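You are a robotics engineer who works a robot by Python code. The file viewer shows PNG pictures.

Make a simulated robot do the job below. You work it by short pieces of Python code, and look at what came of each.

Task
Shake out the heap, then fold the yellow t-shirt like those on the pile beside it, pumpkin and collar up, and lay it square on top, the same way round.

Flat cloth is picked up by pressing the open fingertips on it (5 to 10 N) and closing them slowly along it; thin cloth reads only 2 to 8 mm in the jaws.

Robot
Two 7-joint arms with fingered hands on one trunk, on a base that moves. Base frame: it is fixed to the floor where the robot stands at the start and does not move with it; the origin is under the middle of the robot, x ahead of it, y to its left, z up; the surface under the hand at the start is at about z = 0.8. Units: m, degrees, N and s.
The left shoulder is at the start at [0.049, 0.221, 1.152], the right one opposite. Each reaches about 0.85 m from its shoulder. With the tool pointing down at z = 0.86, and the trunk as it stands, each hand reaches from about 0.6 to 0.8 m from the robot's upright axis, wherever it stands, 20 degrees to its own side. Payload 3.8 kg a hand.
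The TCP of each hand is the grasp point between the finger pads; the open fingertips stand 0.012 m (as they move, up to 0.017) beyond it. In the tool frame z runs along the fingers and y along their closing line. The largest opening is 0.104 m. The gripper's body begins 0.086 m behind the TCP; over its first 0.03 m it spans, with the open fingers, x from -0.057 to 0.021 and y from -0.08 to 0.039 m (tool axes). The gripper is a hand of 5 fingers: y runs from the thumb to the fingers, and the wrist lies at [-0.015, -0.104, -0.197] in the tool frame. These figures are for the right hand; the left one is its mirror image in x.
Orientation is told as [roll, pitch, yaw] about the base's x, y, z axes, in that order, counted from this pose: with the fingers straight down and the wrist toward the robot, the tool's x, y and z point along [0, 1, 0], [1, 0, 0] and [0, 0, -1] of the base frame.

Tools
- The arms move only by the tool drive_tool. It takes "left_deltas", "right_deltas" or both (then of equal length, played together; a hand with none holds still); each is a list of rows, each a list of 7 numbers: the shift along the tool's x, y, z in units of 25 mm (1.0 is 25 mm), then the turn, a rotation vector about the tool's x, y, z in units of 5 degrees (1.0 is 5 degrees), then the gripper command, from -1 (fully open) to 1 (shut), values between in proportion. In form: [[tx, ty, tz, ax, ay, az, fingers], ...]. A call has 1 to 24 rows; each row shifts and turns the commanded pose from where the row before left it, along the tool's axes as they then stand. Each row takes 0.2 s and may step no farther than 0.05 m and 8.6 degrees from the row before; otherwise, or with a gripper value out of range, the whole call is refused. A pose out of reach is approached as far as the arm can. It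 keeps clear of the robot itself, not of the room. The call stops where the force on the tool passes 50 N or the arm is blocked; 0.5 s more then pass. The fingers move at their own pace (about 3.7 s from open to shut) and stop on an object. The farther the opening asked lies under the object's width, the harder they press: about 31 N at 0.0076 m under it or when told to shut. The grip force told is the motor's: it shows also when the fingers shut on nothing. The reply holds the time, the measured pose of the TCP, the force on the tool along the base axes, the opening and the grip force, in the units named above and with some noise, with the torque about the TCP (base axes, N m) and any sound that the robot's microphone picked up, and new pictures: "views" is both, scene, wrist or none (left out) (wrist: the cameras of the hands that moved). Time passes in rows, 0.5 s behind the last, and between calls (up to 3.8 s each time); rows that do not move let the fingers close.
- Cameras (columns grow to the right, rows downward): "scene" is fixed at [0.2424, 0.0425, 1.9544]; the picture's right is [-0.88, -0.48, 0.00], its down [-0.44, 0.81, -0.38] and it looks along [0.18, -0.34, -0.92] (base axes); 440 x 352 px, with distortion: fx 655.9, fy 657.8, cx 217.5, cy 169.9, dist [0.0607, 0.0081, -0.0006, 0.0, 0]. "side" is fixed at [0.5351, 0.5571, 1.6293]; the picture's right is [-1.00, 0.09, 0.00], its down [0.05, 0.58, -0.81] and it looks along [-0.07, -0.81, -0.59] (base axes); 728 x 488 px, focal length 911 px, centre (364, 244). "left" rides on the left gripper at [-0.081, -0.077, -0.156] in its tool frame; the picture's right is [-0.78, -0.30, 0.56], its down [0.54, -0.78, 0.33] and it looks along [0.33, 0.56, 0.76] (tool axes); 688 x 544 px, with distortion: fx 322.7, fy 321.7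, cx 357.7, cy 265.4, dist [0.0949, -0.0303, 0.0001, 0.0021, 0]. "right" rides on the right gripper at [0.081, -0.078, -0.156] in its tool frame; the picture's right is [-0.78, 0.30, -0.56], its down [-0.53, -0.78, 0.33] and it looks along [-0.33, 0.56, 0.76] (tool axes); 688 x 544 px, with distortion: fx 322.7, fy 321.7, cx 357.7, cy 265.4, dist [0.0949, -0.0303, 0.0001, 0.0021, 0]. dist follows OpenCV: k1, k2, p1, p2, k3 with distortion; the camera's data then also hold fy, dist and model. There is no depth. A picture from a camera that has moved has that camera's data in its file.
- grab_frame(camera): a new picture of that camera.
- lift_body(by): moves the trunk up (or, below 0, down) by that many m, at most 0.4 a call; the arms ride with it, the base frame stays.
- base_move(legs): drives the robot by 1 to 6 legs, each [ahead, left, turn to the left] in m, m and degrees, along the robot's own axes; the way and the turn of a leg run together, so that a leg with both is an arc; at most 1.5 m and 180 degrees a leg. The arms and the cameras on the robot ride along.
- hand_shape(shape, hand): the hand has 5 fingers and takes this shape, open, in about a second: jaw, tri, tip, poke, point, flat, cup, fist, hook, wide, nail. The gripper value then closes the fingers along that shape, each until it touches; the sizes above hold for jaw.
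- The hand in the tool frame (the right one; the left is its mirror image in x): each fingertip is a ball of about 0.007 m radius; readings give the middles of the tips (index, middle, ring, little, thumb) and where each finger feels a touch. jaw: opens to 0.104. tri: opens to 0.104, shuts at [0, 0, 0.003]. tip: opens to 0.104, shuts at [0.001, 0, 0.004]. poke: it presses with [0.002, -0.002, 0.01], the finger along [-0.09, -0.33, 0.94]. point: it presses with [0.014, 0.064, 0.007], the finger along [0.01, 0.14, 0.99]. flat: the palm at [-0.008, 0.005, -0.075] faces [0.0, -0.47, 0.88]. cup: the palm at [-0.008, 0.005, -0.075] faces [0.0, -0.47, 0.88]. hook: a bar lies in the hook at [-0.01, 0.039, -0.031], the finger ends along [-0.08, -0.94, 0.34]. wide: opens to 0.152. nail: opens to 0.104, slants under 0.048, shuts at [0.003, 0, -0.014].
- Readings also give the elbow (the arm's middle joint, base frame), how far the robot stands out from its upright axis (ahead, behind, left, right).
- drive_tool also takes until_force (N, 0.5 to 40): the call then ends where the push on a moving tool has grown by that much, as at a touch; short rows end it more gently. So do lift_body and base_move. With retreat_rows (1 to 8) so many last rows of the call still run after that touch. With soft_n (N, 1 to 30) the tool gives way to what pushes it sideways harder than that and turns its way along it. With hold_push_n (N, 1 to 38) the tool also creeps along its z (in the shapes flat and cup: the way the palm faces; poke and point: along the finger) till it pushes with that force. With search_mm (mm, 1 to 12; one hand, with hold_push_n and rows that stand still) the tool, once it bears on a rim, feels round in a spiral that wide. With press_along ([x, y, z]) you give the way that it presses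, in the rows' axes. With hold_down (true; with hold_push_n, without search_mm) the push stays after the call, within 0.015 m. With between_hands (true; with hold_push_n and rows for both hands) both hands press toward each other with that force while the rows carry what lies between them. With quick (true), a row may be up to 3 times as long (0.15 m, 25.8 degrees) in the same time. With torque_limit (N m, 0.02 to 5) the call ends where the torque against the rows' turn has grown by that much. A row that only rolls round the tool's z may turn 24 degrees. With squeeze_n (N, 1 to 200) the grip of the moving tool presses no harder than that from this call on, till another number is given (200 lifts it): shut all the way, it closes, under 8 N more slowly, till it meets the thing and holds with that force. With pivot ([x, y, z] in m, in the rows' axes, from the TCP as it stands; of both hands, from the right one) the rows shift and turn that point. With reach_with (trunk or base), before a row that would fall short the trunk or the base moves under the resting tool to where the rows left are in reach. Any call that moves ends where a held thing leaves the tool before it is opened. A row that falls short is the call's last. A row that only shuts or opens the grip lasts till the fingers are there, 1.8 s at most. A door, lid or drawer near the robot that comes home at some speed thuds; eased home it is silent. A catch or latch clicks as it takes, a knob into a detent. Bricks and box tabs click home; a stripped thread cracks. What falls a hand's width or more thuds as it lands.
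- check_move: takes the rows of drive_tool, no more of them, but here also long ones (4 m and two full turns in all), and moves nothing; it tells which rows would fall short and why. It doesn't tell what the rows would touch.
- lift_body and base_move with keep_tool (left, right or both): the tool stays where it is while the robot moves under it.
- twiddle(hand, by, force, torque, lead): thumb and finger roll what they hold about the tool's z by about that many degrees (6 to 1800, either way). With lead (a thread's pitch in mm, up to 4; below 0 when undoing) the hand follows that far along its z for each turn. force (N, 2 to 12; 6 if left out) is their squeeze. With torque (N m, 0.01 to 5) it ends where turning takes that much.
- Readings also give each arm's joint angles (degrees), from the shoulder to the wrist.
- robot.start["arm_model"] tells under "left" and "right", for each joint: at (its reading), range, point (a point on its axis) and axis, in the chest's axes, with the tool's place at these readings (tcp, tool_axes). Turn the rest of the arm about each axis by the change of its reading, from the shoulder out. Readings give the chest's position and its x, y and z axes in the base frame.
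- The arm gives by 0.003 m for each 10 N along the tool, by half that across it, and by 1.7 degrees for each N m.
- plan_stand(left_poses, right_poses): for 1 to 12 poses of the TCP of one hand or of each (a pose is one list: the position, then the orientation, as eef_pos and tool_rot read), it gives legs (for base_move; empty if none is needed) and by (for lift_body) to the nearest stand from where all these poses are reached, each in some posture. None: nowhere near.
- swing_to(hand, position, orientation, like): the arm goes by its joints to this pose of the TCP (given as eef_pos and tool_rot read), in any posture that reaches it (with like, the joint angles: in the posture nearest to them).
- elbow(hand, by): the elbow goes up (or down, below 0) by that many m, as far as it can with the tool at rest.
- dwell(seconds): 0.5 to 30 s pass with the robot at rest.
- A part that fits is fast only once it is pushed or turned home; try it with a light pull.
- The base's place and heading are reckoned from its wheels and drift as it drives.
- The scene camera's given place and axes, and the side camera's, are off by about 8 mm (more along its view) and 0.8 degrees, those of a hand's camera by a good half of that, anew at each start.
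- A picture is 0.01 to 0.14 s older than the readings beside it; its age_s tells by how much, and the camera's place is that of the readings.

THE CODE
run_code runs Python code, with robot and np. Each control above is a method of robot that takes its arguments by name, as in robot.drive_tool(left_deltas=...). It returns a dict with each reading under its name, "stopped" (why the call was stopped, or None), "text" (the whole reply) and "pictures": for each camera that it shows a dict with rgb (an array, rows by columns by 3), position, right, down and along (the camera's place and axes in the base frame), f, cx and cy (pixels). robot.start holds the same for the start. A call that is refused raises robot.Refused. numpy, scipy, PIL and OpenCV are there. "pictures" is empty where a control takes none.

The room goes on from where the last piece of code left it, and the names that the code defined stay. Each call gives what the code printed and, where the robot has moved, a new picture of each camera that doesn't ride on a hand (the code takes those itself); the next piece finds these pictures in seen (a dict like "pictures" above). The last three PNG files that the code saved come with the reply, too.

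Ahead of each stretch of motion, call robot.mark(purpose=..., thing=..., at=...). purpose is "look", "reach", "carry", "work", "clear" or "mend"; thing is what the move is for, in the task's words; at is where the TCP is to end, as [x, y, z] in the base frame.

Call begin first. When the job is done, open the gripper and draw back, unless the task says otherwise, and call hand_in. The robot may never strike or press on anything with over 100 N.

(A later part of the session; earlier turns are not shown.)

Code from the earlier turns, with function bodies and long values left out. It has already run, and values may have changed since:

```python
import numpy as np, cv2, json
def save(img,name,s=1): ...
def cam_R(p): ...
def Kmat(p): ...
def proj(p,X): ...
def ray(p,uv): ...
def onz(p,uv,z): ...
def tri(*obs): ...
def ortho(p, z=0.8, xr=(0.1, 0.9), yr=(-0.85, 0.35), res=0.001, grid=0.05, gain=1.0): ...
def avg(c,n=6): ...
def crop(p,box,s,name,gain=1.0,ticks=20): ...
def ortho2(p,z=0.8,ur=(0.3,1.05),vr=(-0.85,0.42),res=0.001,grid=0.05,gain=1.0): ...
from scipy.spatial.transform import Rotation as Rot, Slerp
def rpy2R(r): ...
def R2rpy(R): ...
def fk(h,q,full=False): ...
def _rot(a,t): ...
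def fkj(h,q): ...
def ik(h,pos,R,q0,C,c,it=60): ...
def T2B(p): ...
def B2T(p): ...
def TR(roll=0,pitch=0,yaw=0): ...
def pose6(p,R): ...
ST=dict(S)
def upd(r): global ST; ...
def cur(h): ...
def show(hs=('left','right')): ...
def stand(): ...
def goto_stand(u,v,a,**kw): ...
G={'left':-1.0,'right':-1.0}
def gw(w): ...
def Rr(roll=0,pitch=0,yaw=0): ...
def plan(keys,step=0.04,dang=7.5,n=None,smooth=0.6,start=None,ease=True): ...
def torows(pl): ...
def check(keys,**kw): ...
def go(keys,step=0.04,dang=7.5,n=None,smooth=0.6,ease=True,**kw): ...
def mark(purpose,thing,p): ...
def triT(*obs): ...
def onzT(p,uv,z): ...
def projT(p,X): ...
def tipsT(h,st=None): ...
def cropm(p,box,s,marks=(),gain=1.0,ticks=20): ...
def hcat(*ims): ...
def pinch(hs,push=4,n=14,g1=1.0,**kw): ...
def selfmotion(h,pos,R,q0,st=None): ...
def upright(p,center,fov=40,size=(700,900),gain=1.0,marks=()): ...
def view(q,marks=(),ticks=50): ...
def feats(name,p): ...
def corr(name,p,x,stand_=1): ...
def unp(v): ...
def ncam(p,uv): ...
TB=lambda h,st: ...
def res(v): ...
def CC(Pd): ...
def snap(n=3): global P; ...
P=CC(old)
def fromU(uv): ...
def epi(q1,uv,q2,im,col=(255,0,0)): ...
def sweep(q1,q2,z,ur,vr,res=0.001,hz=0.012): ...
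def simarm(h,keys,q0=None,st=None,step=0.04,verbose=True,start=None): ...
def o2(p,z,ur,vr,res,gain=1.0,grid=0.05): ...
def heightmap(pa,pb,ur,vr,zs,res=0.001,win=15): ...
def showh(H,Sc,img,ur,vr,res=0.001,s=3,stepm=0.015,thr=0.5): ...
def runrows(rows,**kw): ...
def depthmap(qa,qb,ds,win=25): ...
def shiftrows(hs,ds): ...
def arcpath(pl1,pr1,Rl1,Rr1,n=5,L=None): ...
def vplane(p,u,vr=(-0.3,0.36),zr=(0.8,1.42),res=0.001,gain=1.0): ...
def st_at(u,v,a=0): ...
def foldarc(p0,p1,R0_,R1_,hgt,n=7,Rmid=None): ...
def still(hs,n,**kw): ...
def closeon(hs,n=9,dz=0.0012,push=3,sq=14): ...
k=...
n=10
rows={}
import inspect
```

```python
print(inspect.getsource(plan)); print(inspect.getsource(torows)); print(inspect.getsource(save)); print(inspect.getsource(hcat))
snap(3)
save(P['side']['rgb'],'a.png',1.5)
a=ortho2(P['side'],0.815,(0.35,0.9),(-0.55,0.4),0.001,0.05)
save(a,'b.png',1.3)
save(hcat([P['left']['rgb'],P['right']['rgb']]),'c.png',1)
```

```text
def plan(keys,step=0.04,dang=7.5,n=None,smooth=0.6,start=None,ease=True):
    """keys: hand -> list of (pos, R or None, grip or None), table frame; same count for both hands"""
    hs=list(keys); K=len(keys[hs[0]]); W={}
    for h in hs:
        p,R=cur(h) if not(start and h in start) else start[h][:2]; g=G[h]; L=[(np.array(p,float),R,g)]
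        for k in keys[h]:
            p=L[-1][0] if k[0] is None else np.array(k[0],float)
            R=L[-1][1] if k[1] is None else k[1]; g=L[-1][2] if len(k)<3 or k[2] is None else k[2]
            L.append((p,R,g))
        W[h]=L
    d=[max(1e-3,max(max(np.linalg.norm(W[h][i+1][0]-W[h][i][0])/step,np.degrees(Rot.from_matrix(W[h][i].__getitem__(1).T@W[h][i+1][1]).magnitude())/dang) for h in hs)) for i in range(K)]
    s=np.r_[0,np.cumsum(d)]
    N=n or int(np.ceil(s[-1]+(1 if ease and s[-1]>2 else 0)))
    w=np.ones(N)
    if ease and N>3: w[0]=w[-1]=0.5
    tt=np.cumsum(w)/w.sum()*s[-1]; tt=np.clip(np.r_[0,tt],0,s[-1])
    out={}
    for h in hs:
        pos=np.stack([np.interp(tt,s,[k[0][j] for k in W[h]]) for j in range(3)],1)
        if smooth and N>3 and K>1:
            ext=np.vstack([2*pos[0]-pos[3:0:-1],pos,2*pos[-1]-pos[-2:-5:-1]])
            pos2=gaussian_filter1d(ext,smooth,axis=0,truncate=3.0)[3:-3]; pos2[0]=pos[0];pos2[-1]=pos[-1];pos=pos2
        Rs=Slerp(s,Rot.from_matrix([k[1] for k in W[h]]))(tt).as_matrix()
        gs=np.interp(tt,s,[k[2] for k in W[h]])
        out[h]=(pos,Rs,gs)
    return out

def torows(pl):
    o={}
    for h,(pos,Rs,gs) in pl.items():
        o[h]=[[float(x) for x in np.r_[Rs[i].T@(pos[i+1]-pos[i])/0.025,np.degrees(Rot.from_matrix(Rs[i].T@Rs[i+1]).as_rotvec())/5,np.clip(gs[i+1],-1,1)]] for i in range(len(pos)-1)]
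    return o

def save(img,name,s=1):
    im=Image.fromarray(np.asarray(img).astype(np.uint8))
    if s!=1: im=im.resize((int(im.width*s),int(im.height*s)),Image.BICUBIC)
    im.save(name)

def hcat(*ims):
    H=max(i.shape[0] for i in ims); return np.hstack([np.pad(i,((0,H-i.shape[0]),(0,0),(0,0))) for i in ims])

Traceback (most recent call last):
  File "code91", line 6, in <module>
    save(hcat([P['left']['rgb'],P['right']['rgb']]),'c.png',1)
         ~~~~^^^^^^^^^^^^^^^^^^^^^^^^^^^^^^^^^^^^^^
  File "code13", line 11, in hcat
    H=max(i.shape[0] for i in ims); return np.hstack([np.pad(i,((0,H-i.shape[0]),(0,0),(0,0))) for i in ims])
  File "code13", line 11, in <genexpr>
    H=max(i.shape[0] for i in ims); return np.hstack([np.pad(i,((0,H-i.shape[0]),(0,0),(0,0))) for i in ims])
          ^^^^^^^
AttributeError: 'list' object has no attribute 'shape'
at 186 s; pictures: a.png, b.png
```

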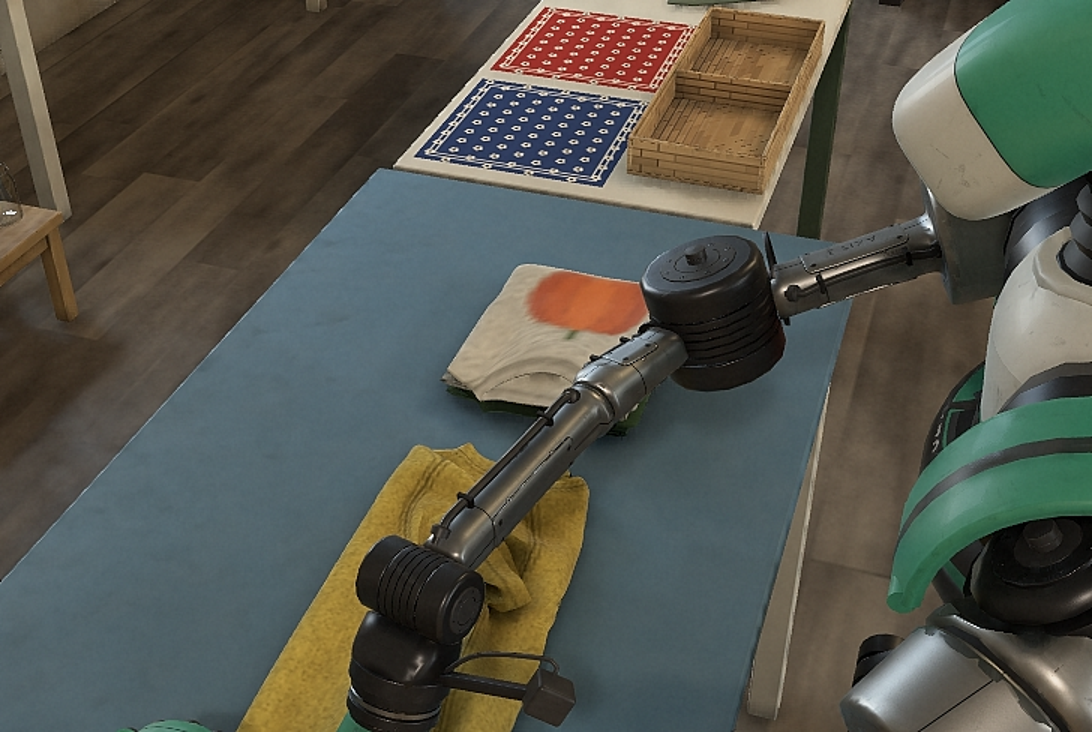

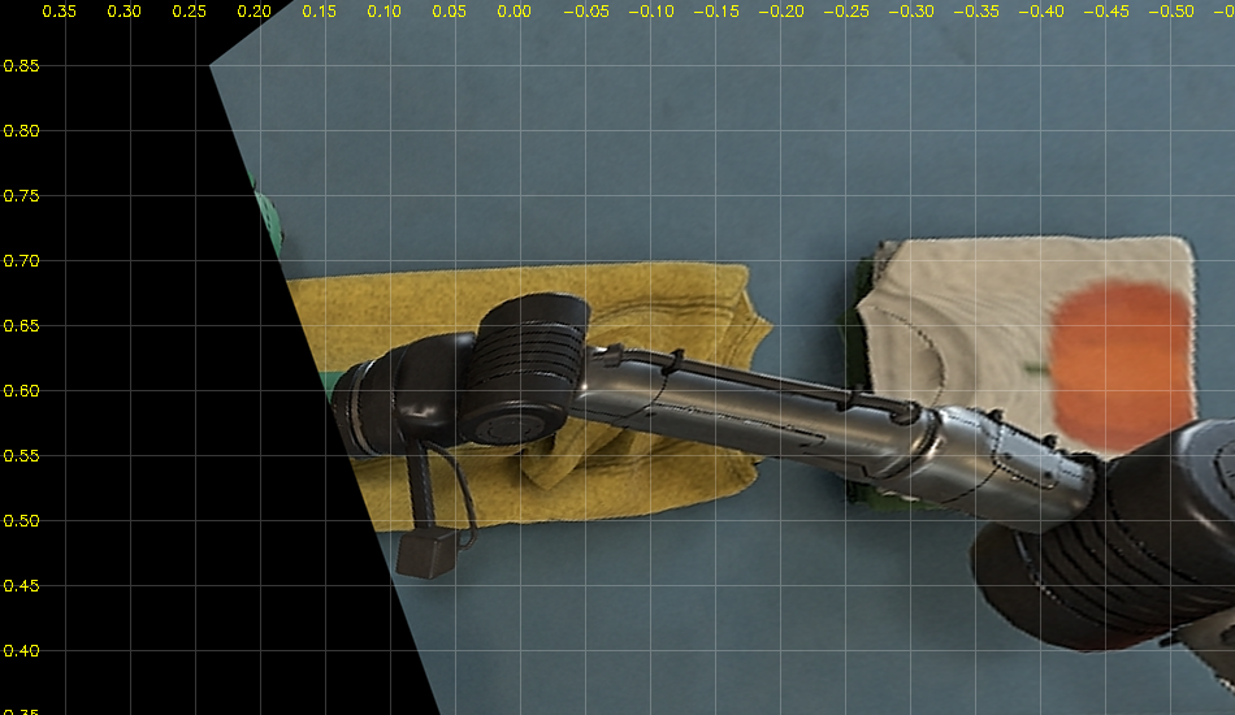

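```python
pl,Rl=cur('left'); pr,Rr_=cur('right')
def keysfold(pe,hgt=0.14):
    L=foldarc(pl,[0.672,-0.145,0.858],Rl,Rr(0,pe,-78),hgt,n=8)
    Rk=foldarc(pr,[0.526,-0.145,0.858],Rr_,Rr(0,-20,82),hgt,n=8)
    return {'left':L,'right':Rk}
for pe in (5,10,15):
    k=keysfold(pe); r=check(k)
    simarm('left',k['left']); 
simarm('right',k['right'])
for a,b in zip(k['left'],k['right']): print(a[0].round(3),b[0].round(3))
save(hcat(P['left']['rgb'],P['right']['rgb']),'c.png',1)
```

```text
15 rows; every row is in reach
left fingertips at the last pose, as now bent (base frame): [[0.542, -0.422, 0.849], [0.558, -0.427, 0.849], [0.576, -0.427, 0.852], [0.588, -0.433, 0.864], [0.55, -0.407, 0.854]]
right fingertips at the last pose, as now bent (base frame): [[0.418, -0.338, 0.859], [0.432, -0.348, 0.859], [0.445, -0.36, 0.86], [0.456, -0.37, 0.873], [0.415, -0.353, 0.857]]
left worst 0.0 q [ 82.  -2. -79.  49.  87. -61. -33.] elbow [0.44 0.18 1.08]
15 rows; every row is in reach
left fingertips at the last pose, as now bent (base frame): [[0.542, -0.422, 0.848], [0.558, -0.427, 0.848], [0.575, -0.427, 0.852], [0.588, -0.434, 0.863], [0.55, -0.407, 0.854]]
right fingertips at the last pose, as now bent (base frame): [[0.418, -0.338, 0.859], [0.432, -0.348, 0.859], [0.445, -0.36, 0.86], [0.456, -0.37, 0.873], [0.415, -0.353, 0.857]]
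left worst 0.0001 q [ 84.  -7. -80.  43.  87. -65. -33.] elbow [0.43 0.15 1.09]
15 rows; every row is in reach
left fingertips at the last pose, as now bent (base frame): [[0.542, -0.421, 0.847], [0.558, -0.426, 0.847], [0.576, -0.427, 0.851], [0.588, -0.435, 0.862], [0.55, -0.407, 0.854]]
right fingertips at the last pose, as now bent (base frame): [[0.418, -0.338, 0.859], [0.432, -0.348, 0.859], [0.445, -0.36, 0.86], [0.456, -0.37, 0.873], [0.415, -0.353, 0.857]]
left worst 0.0001 q [ 86. -13. -81.  33.  86. -69. -35.] elbow [0.43 0.12 1.1 ]
right worst 0.0 q [ 52.  70. -62. 112. 123. -46. -69.] elbow [ 0.25 -0.49  1.07]
[0.667 0.236 0.869] [0.522 0.235 0.869]
[0.668 0.19  0.92 ] [0.523 0.189 0.92 ]
[0.668 0.128 0.957] [0.523 0.128 0.957]
[0.669 0.059 0.975] [0.524 0.058 0.975]
[ 0.67  -0.011  0.972] [ 0.525 -0.011  0.973]
[ 0.671 -0.073  0.949] [ 0.525 -0.073  0.949]
[ 0.672 -0.119  0.909] [ 0.526 -0.119  0.909]
[ 0.672 -0.145  0.858] [ 0.526 -0.145  0.858]
at 186 s; pictures: scene, side, c.png
```

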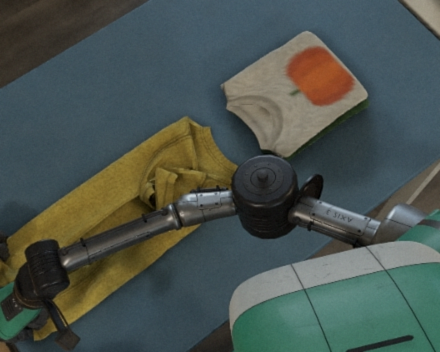

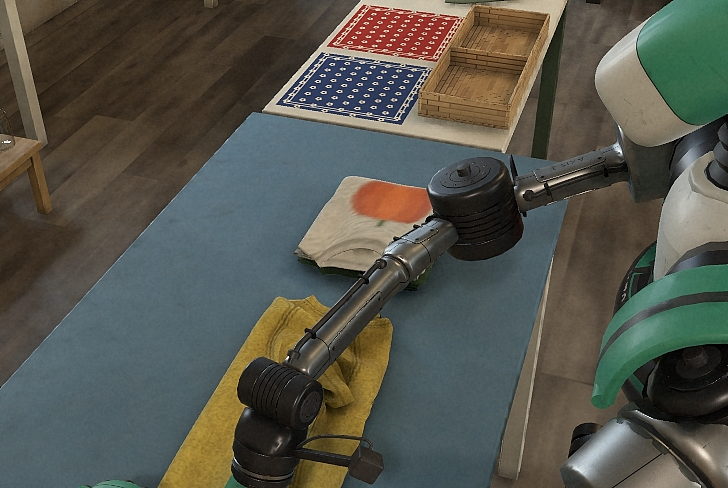

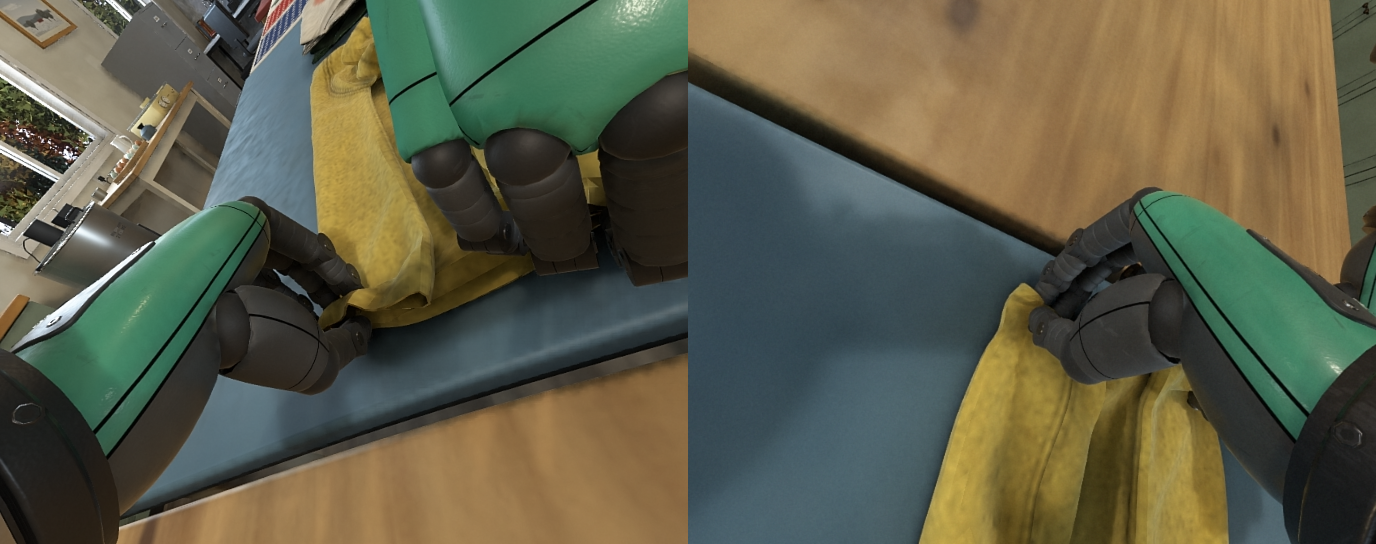

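```python
KF=keysfold(10)
mark('work','yellow t-shirt: fold the hem up to the shoulders',[0.6,-0.145,0.858])
go({h:KF[h][:3] for h in KF},step=0.028)
show(); snap(2)
save(hcat(P['left']['rgb'],P['right']['rgb']),'c.png',1)
```

```text
t 188.6 stopped None
left T [0.669  0.1287 0.9539] rpy [ -0.1  -3.6 -81.7] F [-0.1  0.3  0.1] w 0.0064 gf 13.8 q [78.8, 42.7, -62.4, 80.3, 104.4, -74.6, -50.5] elb [0.38 0.4  1.09]
right T [0.5236 0.1285 0.9553] rpy [ 0.2 -1.4 80.5] F [0.4 0.1 0.2] w 0.006 gf 13.6 q [86.2, 19.7, -78.2, 101.6, 81.1, -61.3, -0.3] elb [ 0.44 -0.3   1.1 ]
at 189 s; pictures: scene, side, c.png
```

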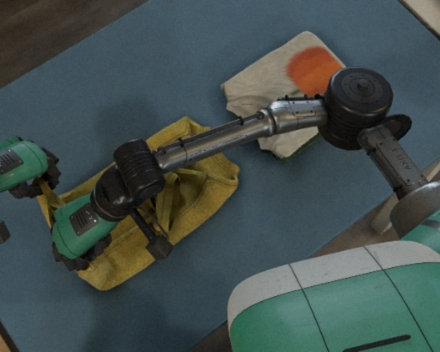

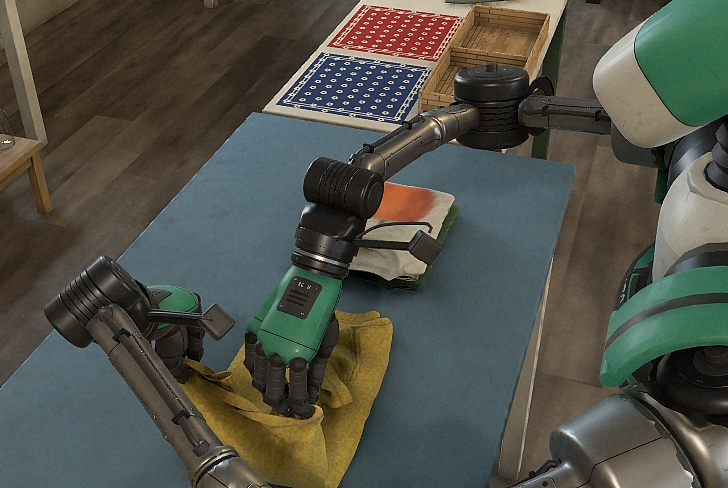

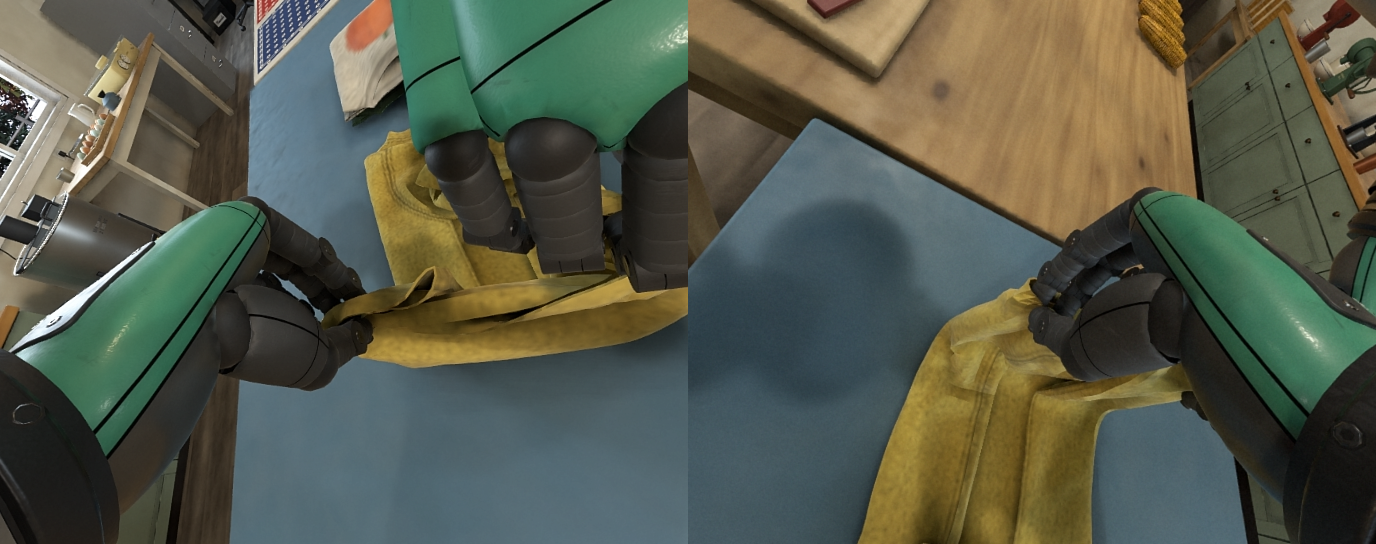

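```python
save(P['side']['rgb'][290:488,150:420],'a.png',4)
save(P['left']['rgb'][200:420,280:688],'b.png',3)
save(P['right']['rgb'][230:544,150:560],'c.png',2.5)
```

```text
at 189 s; pictures: a.png, b.png, c.png
```

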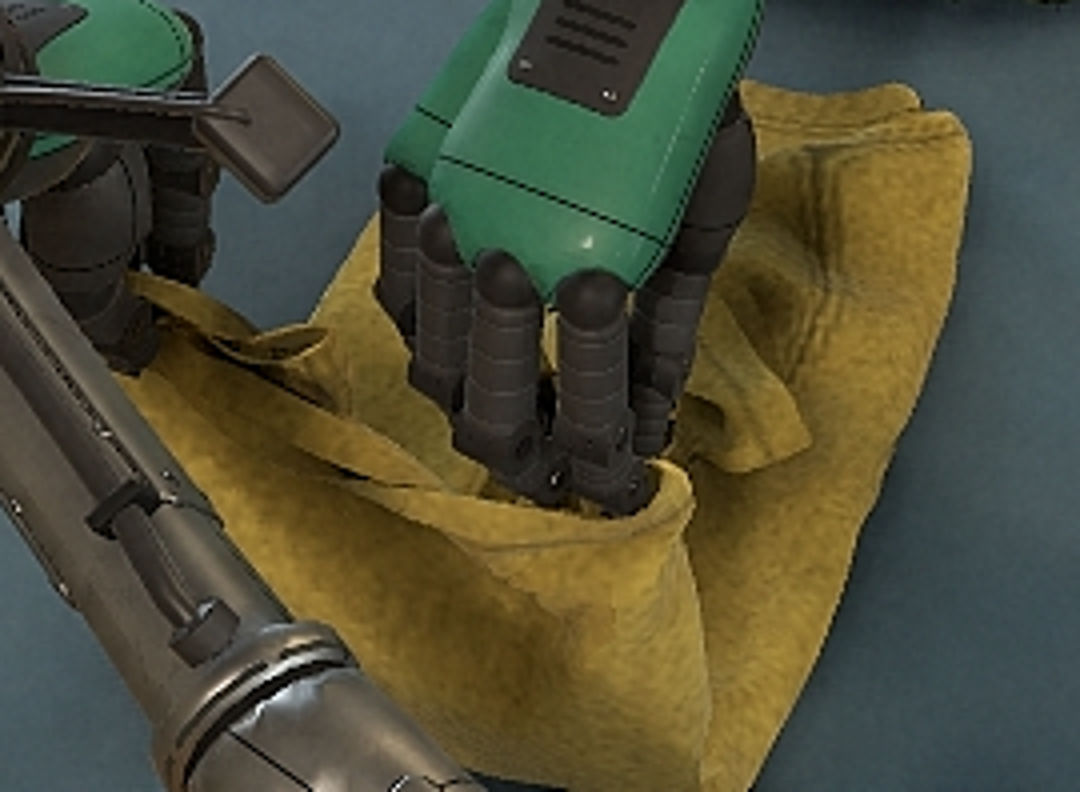

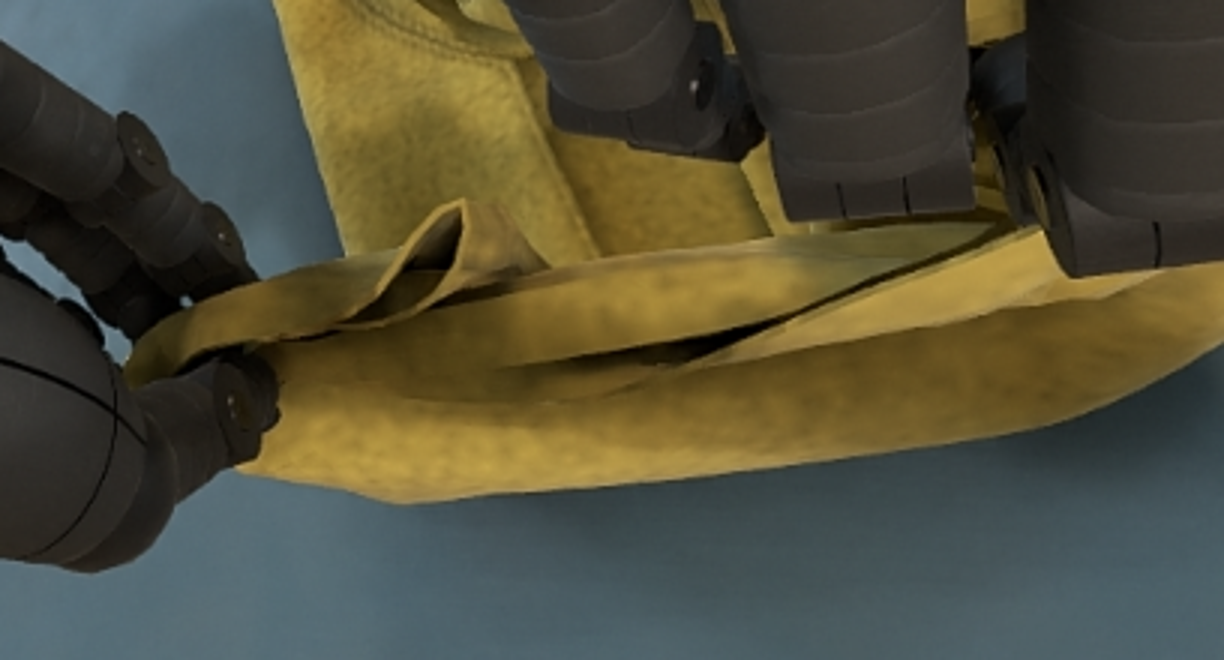

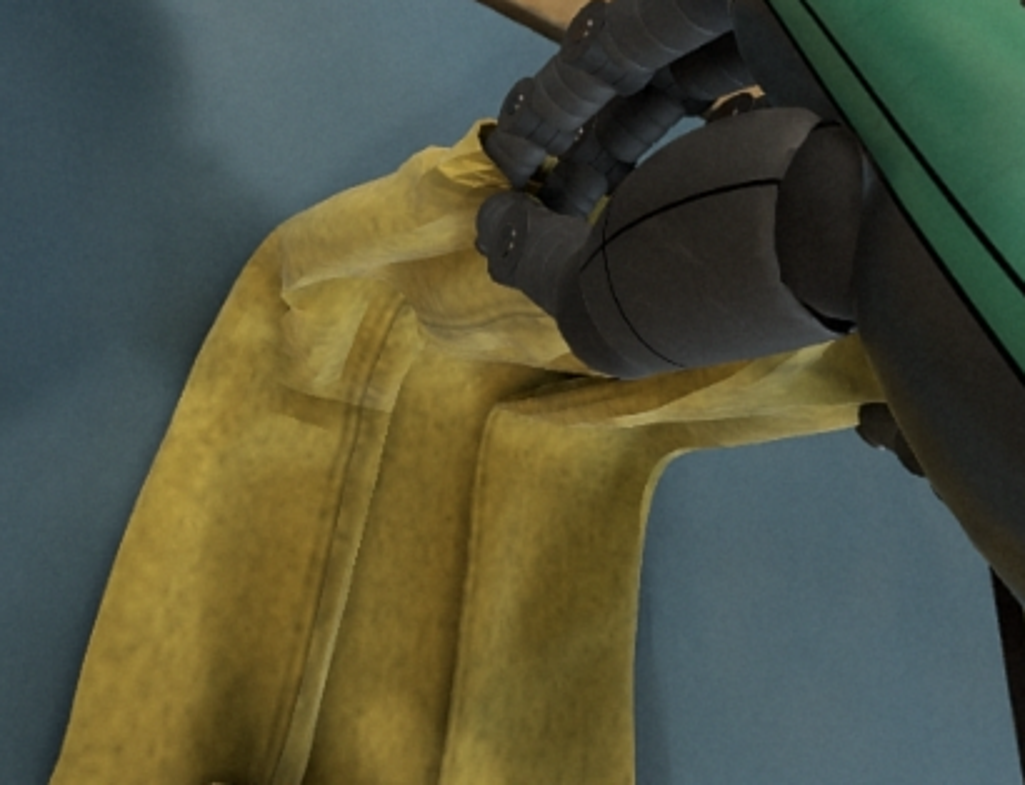

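```python
go({h:KF[h][3:] for h in KF},step=0.028)
show(); snap(3)
a=ortho2(P['side'],0.83,(0.42,0.8),(-0.35,0.2),0.0006,0.05)
b=ortho2(P['scene'],0.83,(0.42,0.8),(-0.35,0.2),0.0006,0.05,gain=1.5)
save(np.vstack([a,b]),'a.png',1)
save(hcat(P['left']['rgb'],P['right']['rgb']),'c.png',1)
```

```text
t 191.7 stopped None
left T [ 0.6721 -0.1452  0.8578] rpy [ -0.1  10.  -77.8] F [0.1 0.2 0.1] w 0.006 gf 13.9 q [85.7, -6.6, -82.7, 43.0, 89.6, -63.7, -32.4] elb [0.44 0.15 1.1 ]
right T [ 0.5274 -0.1452  0.8573] rpy [ -0.  -20.1  82.1] F [ 0.3 -0.5  0.6] w 0.0062 gf 14.1 q [53.8, 70.7, -64.6, 111.3, 124.6, -45.2, -70.2] elb [ 0.25 -0.49  1.08]
at 192 s; pictures: scene, side, a.png, c.png
```

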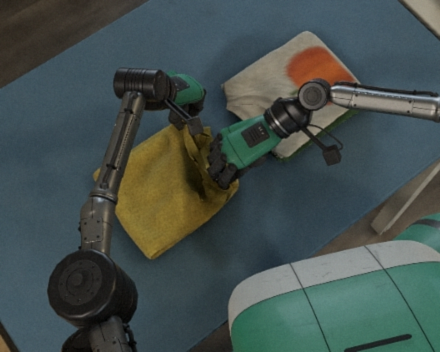

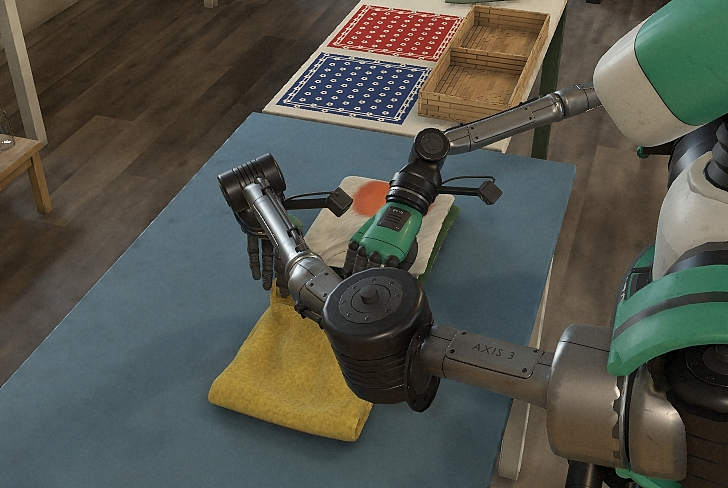

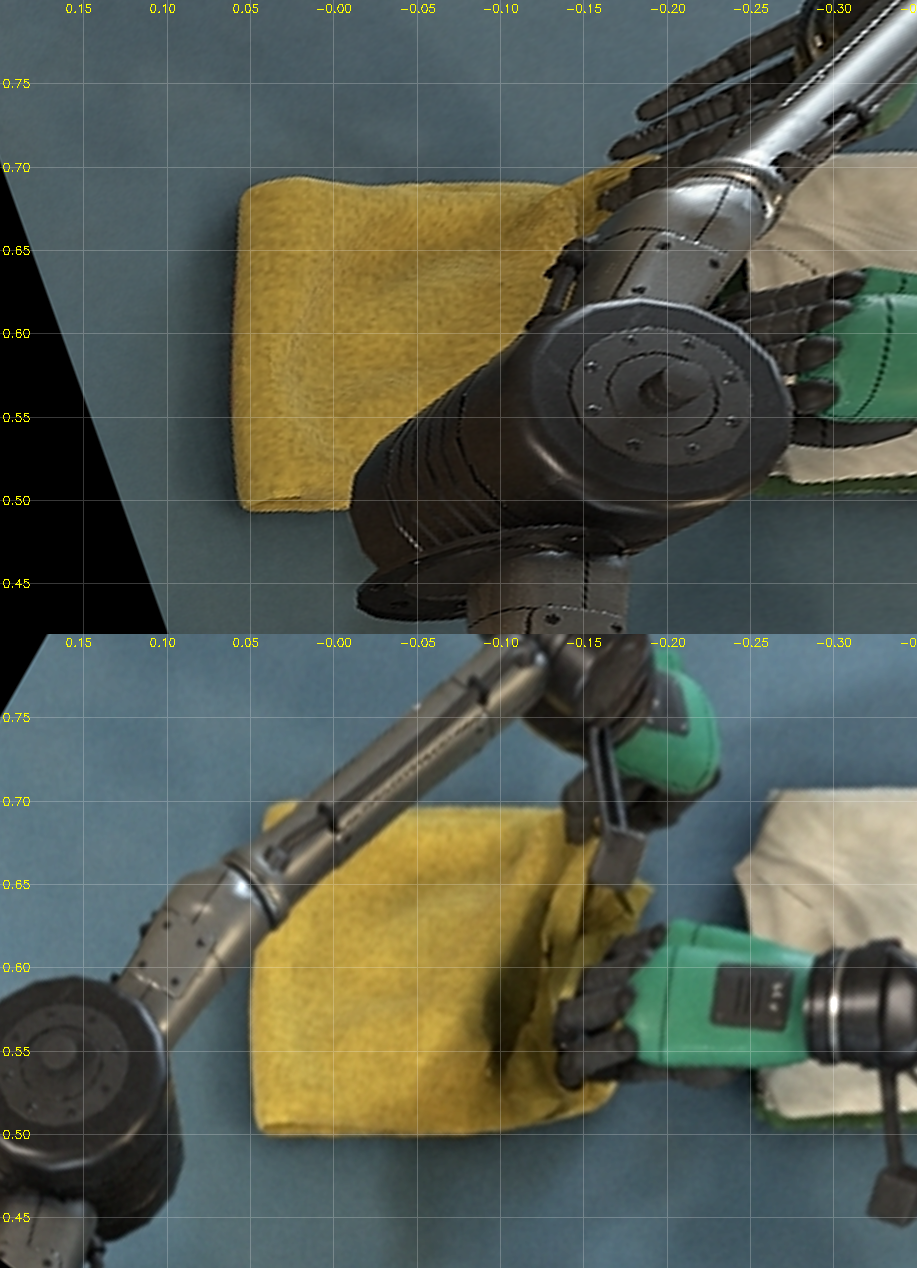

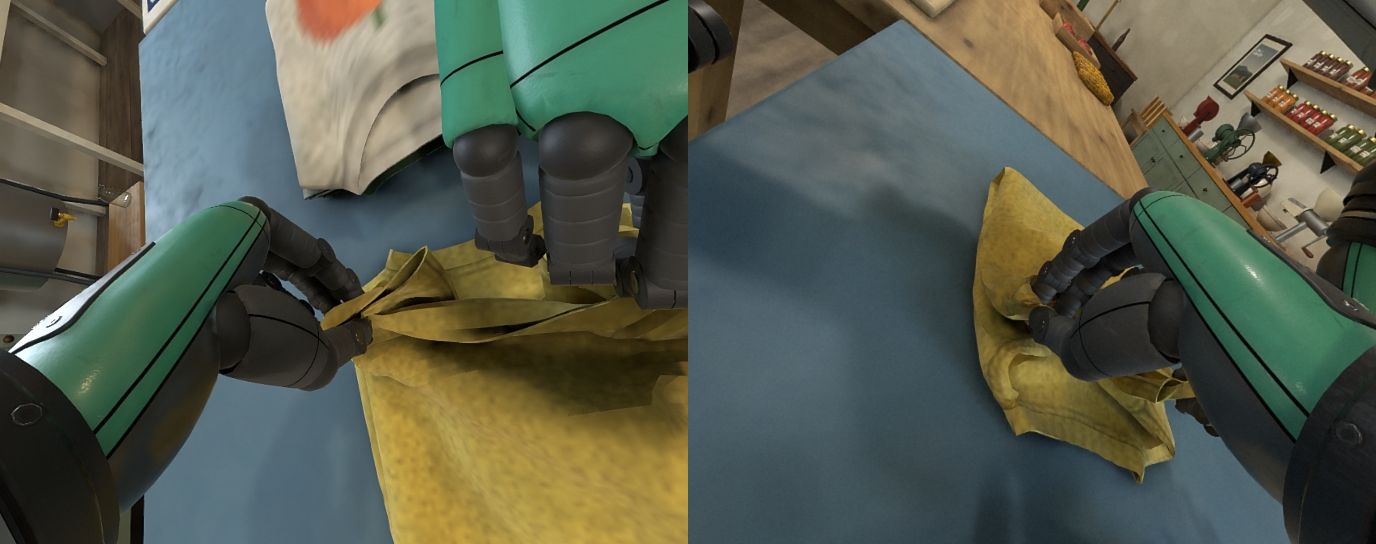

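```python
mark('work','yellow t-shirt: lay the hem on the shoulders',[0.6,-0.161,0.842])
go({'left':[([0.674,-0.159,0.842],Rr(0,13,-78))],'right':[([0.526,-0.163,0.842],Rr(0,-25,82))]},n=3)
show(); snap(3)
def both(z=0.83,ur=(0.42,0.8),vr=(-0.35,0.2),res=0.0006,name='a.png'):
    a=ortho2(P['side'],z,ur,vr,res,0.05); b=ortho2(P['scene'],z,ur,vr,res,0.05,gain=1.5)
    save(np.vstack([a,b]),name,1)
both()
save(hcat(P['left']['rgb'],P['right']['rgb']),'c.png',1)
```

```text
t 192.9 stopped None
left T [ 0.674  -0.1591  0.8421] rpy [  0.  13. -78.] F [0.3 0.5 0.1] w 0.006 gf 13.8 q [85.6, -16.7, -82.6, 27.1, 89.7, -65.0, -38.4] elb [0.42 0.1  1.1 ]
right T [ 0.5255 -0.1637  0.8426] rpy [ -0.1 -24.9  82.1] F [-0.1 -0.4  0.2] w 0.0062 gf 14.0 q [47.3, 72.2, -61.7, 107.6, 135.2, -45.8, -83.8] elb [ 0.24 -0.5   1.07]
at 193 s; pictures: scene, side, a.png, c.png
```

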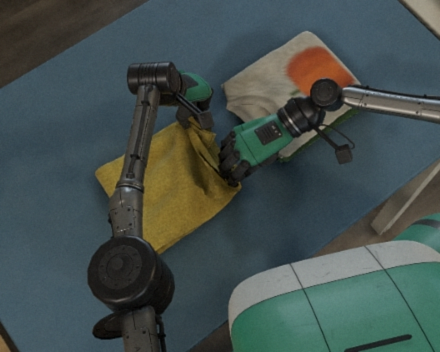

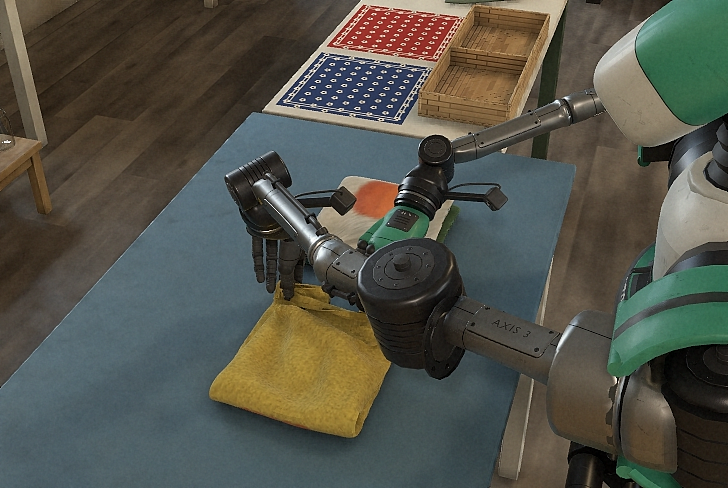

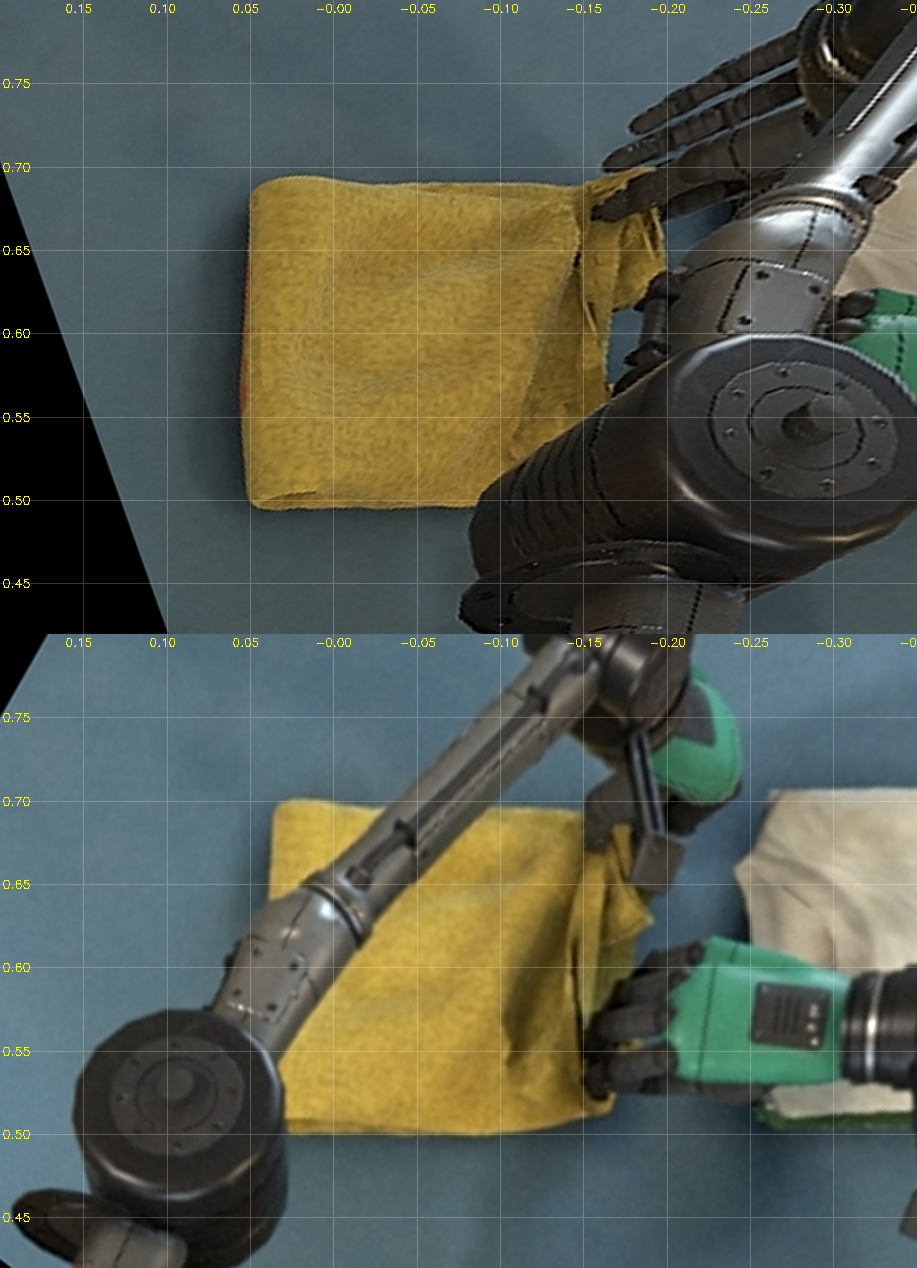

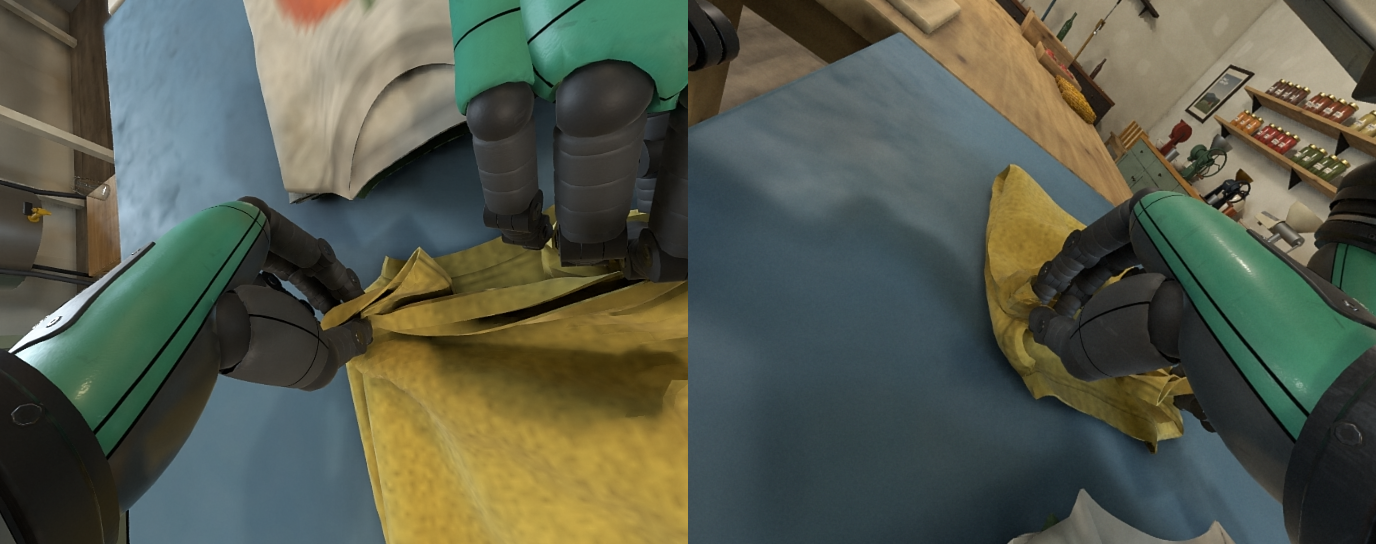

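```python
k={'left':[([0.674,-0.160,0.842],Rr(0,12,-78),gw(0.012)),([0.674,-0.172,0.842],Rr(0,8,-78),gw(0.03)),([0.674,-0.183,0.858],Rr(0,4,-78),gw(0.036)),([0.674,-0.175,0.90],Rr(0,0,-78),gw(0.04))],
   'right':[([0.526,-0.164,0.842],Rr(0,-25,82),gw(0.012)),([0.526,-0.177,0.845],Rr(0,-23,82),gw(0.03)),([0.526,-0.188,0.862],Rr(0,-20,82),gw(0.036)),([0.526,-0.178,0.90],Rr(0,-14,82),gw(0.04))]}
r=check(k,step=0.01)
print(G, gw(0.012),gw(0.03))
```

```text
9 rows; every row is in reach
left fingertips at the last pose, as now bent (base frame): [[0.532, -0.449, 0.896], [0.548, -0.453, 0.897], [0.565, -0.452, 0.9], [0.578, -0.457, 0.912], [0.54, -0.435, 0.899]]
right fingertips at the last pose, as now bent (base frame): [[0.404, -0.367, 0.898], [0.418, -0.378, 0.899], [0.43, -0.391, 0.9], [0.441, -0.401, 0.913], [0.401, -0.382, 0.899]]
{'left': 1.0, 'right': 1.0} 0.7692307692307692 0.423076923076923
at 193 s; pictures: scene, side
```

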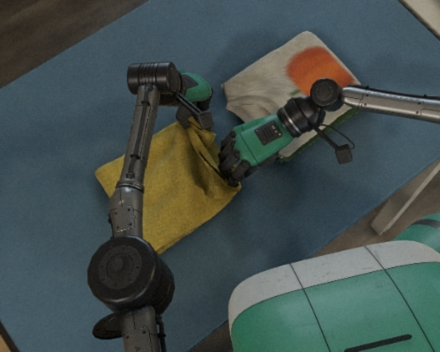

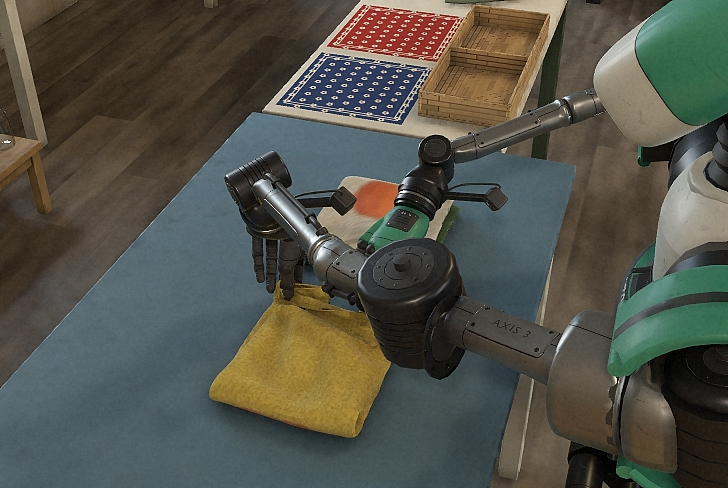

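```python
mark('clear','yellow t-shirt: let go of the hem',[0.6,-0.176,0.90])
pl_=plan({h:k[h][1:] for h in k},n=8,ease=False,smooth=0.5)
# hand-timed rows
def rows_from(h,ks):
    p,R=cur(h); pos=[p]+[np.array(a[0]) for a in ks]; Rs=[R]+[a[1] for a in ks]; gs=[G[h]]+[a[2] for a in ks]
    return torows({h:(np.array(pos),np.array(Rs),np.array(gs))})[h]
vs=[-0.003,-0.006,-0.010,-0.016,-0.021,-0.022,-0.018,-0.012]; zs=[0,0,0.001,0.005,0.015,0.03,0.048,0.06]
ws=[0.02,0.026,0.031,0.036,0.04,0.042,0.044,0.044]
rows={}
for h,pt0,pt1,yw in (('left',13,0,-78),('right',-25,-14,82)):
    p,R=cur(h); pts=np.linspace(pt0,pt1,9)[1:]
    rows[h]=[[0,0,0,0,0,0,gw(0.014)]]+rows_from(h,[(p+[0,v_,z_],Rr(0,pt,yw),gw(w_)) for v_,z_,w_,pt in zip(vs,zs,ws,pts)])
print(robot.check_move(left_deltas=rows['left'],right_deltas=rows['right'])['text'][:80])
runrows(rows)
show(); snap(3); both()
save(hcat(P['left']['rgb'],P['right']['rgb']),'c.png',1)
```

```text
every row is in reach
left fingertips at the last pose, as now bent (base frame)
t 195.8 stopped None
left T [ 0.6742 -0.1714  0.9025] rpy [  0.2  -0.1 -78.1] F [ 0.1  0.4 -0.4] w 0.0432 gf 0.1 q [88.2, -2.3, -82.2, 50.7, 95.4, -57.2, -31.3] elb [0.44 0.17 1.11]
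right T [ 0.5252 -0.1756  0.9024] rpy [  0.  -14.1  81.9] F [ 0.5 -0.4  0.1] w 0.0426 gf 0.1 q [58.4, 75.3, -60.6, 114.9, 120.6, -52.9, -60.7] elb [ 0.24 -0.5   1.1 ]
at 196 s; pictures: scene, side, a.png, c.png
```

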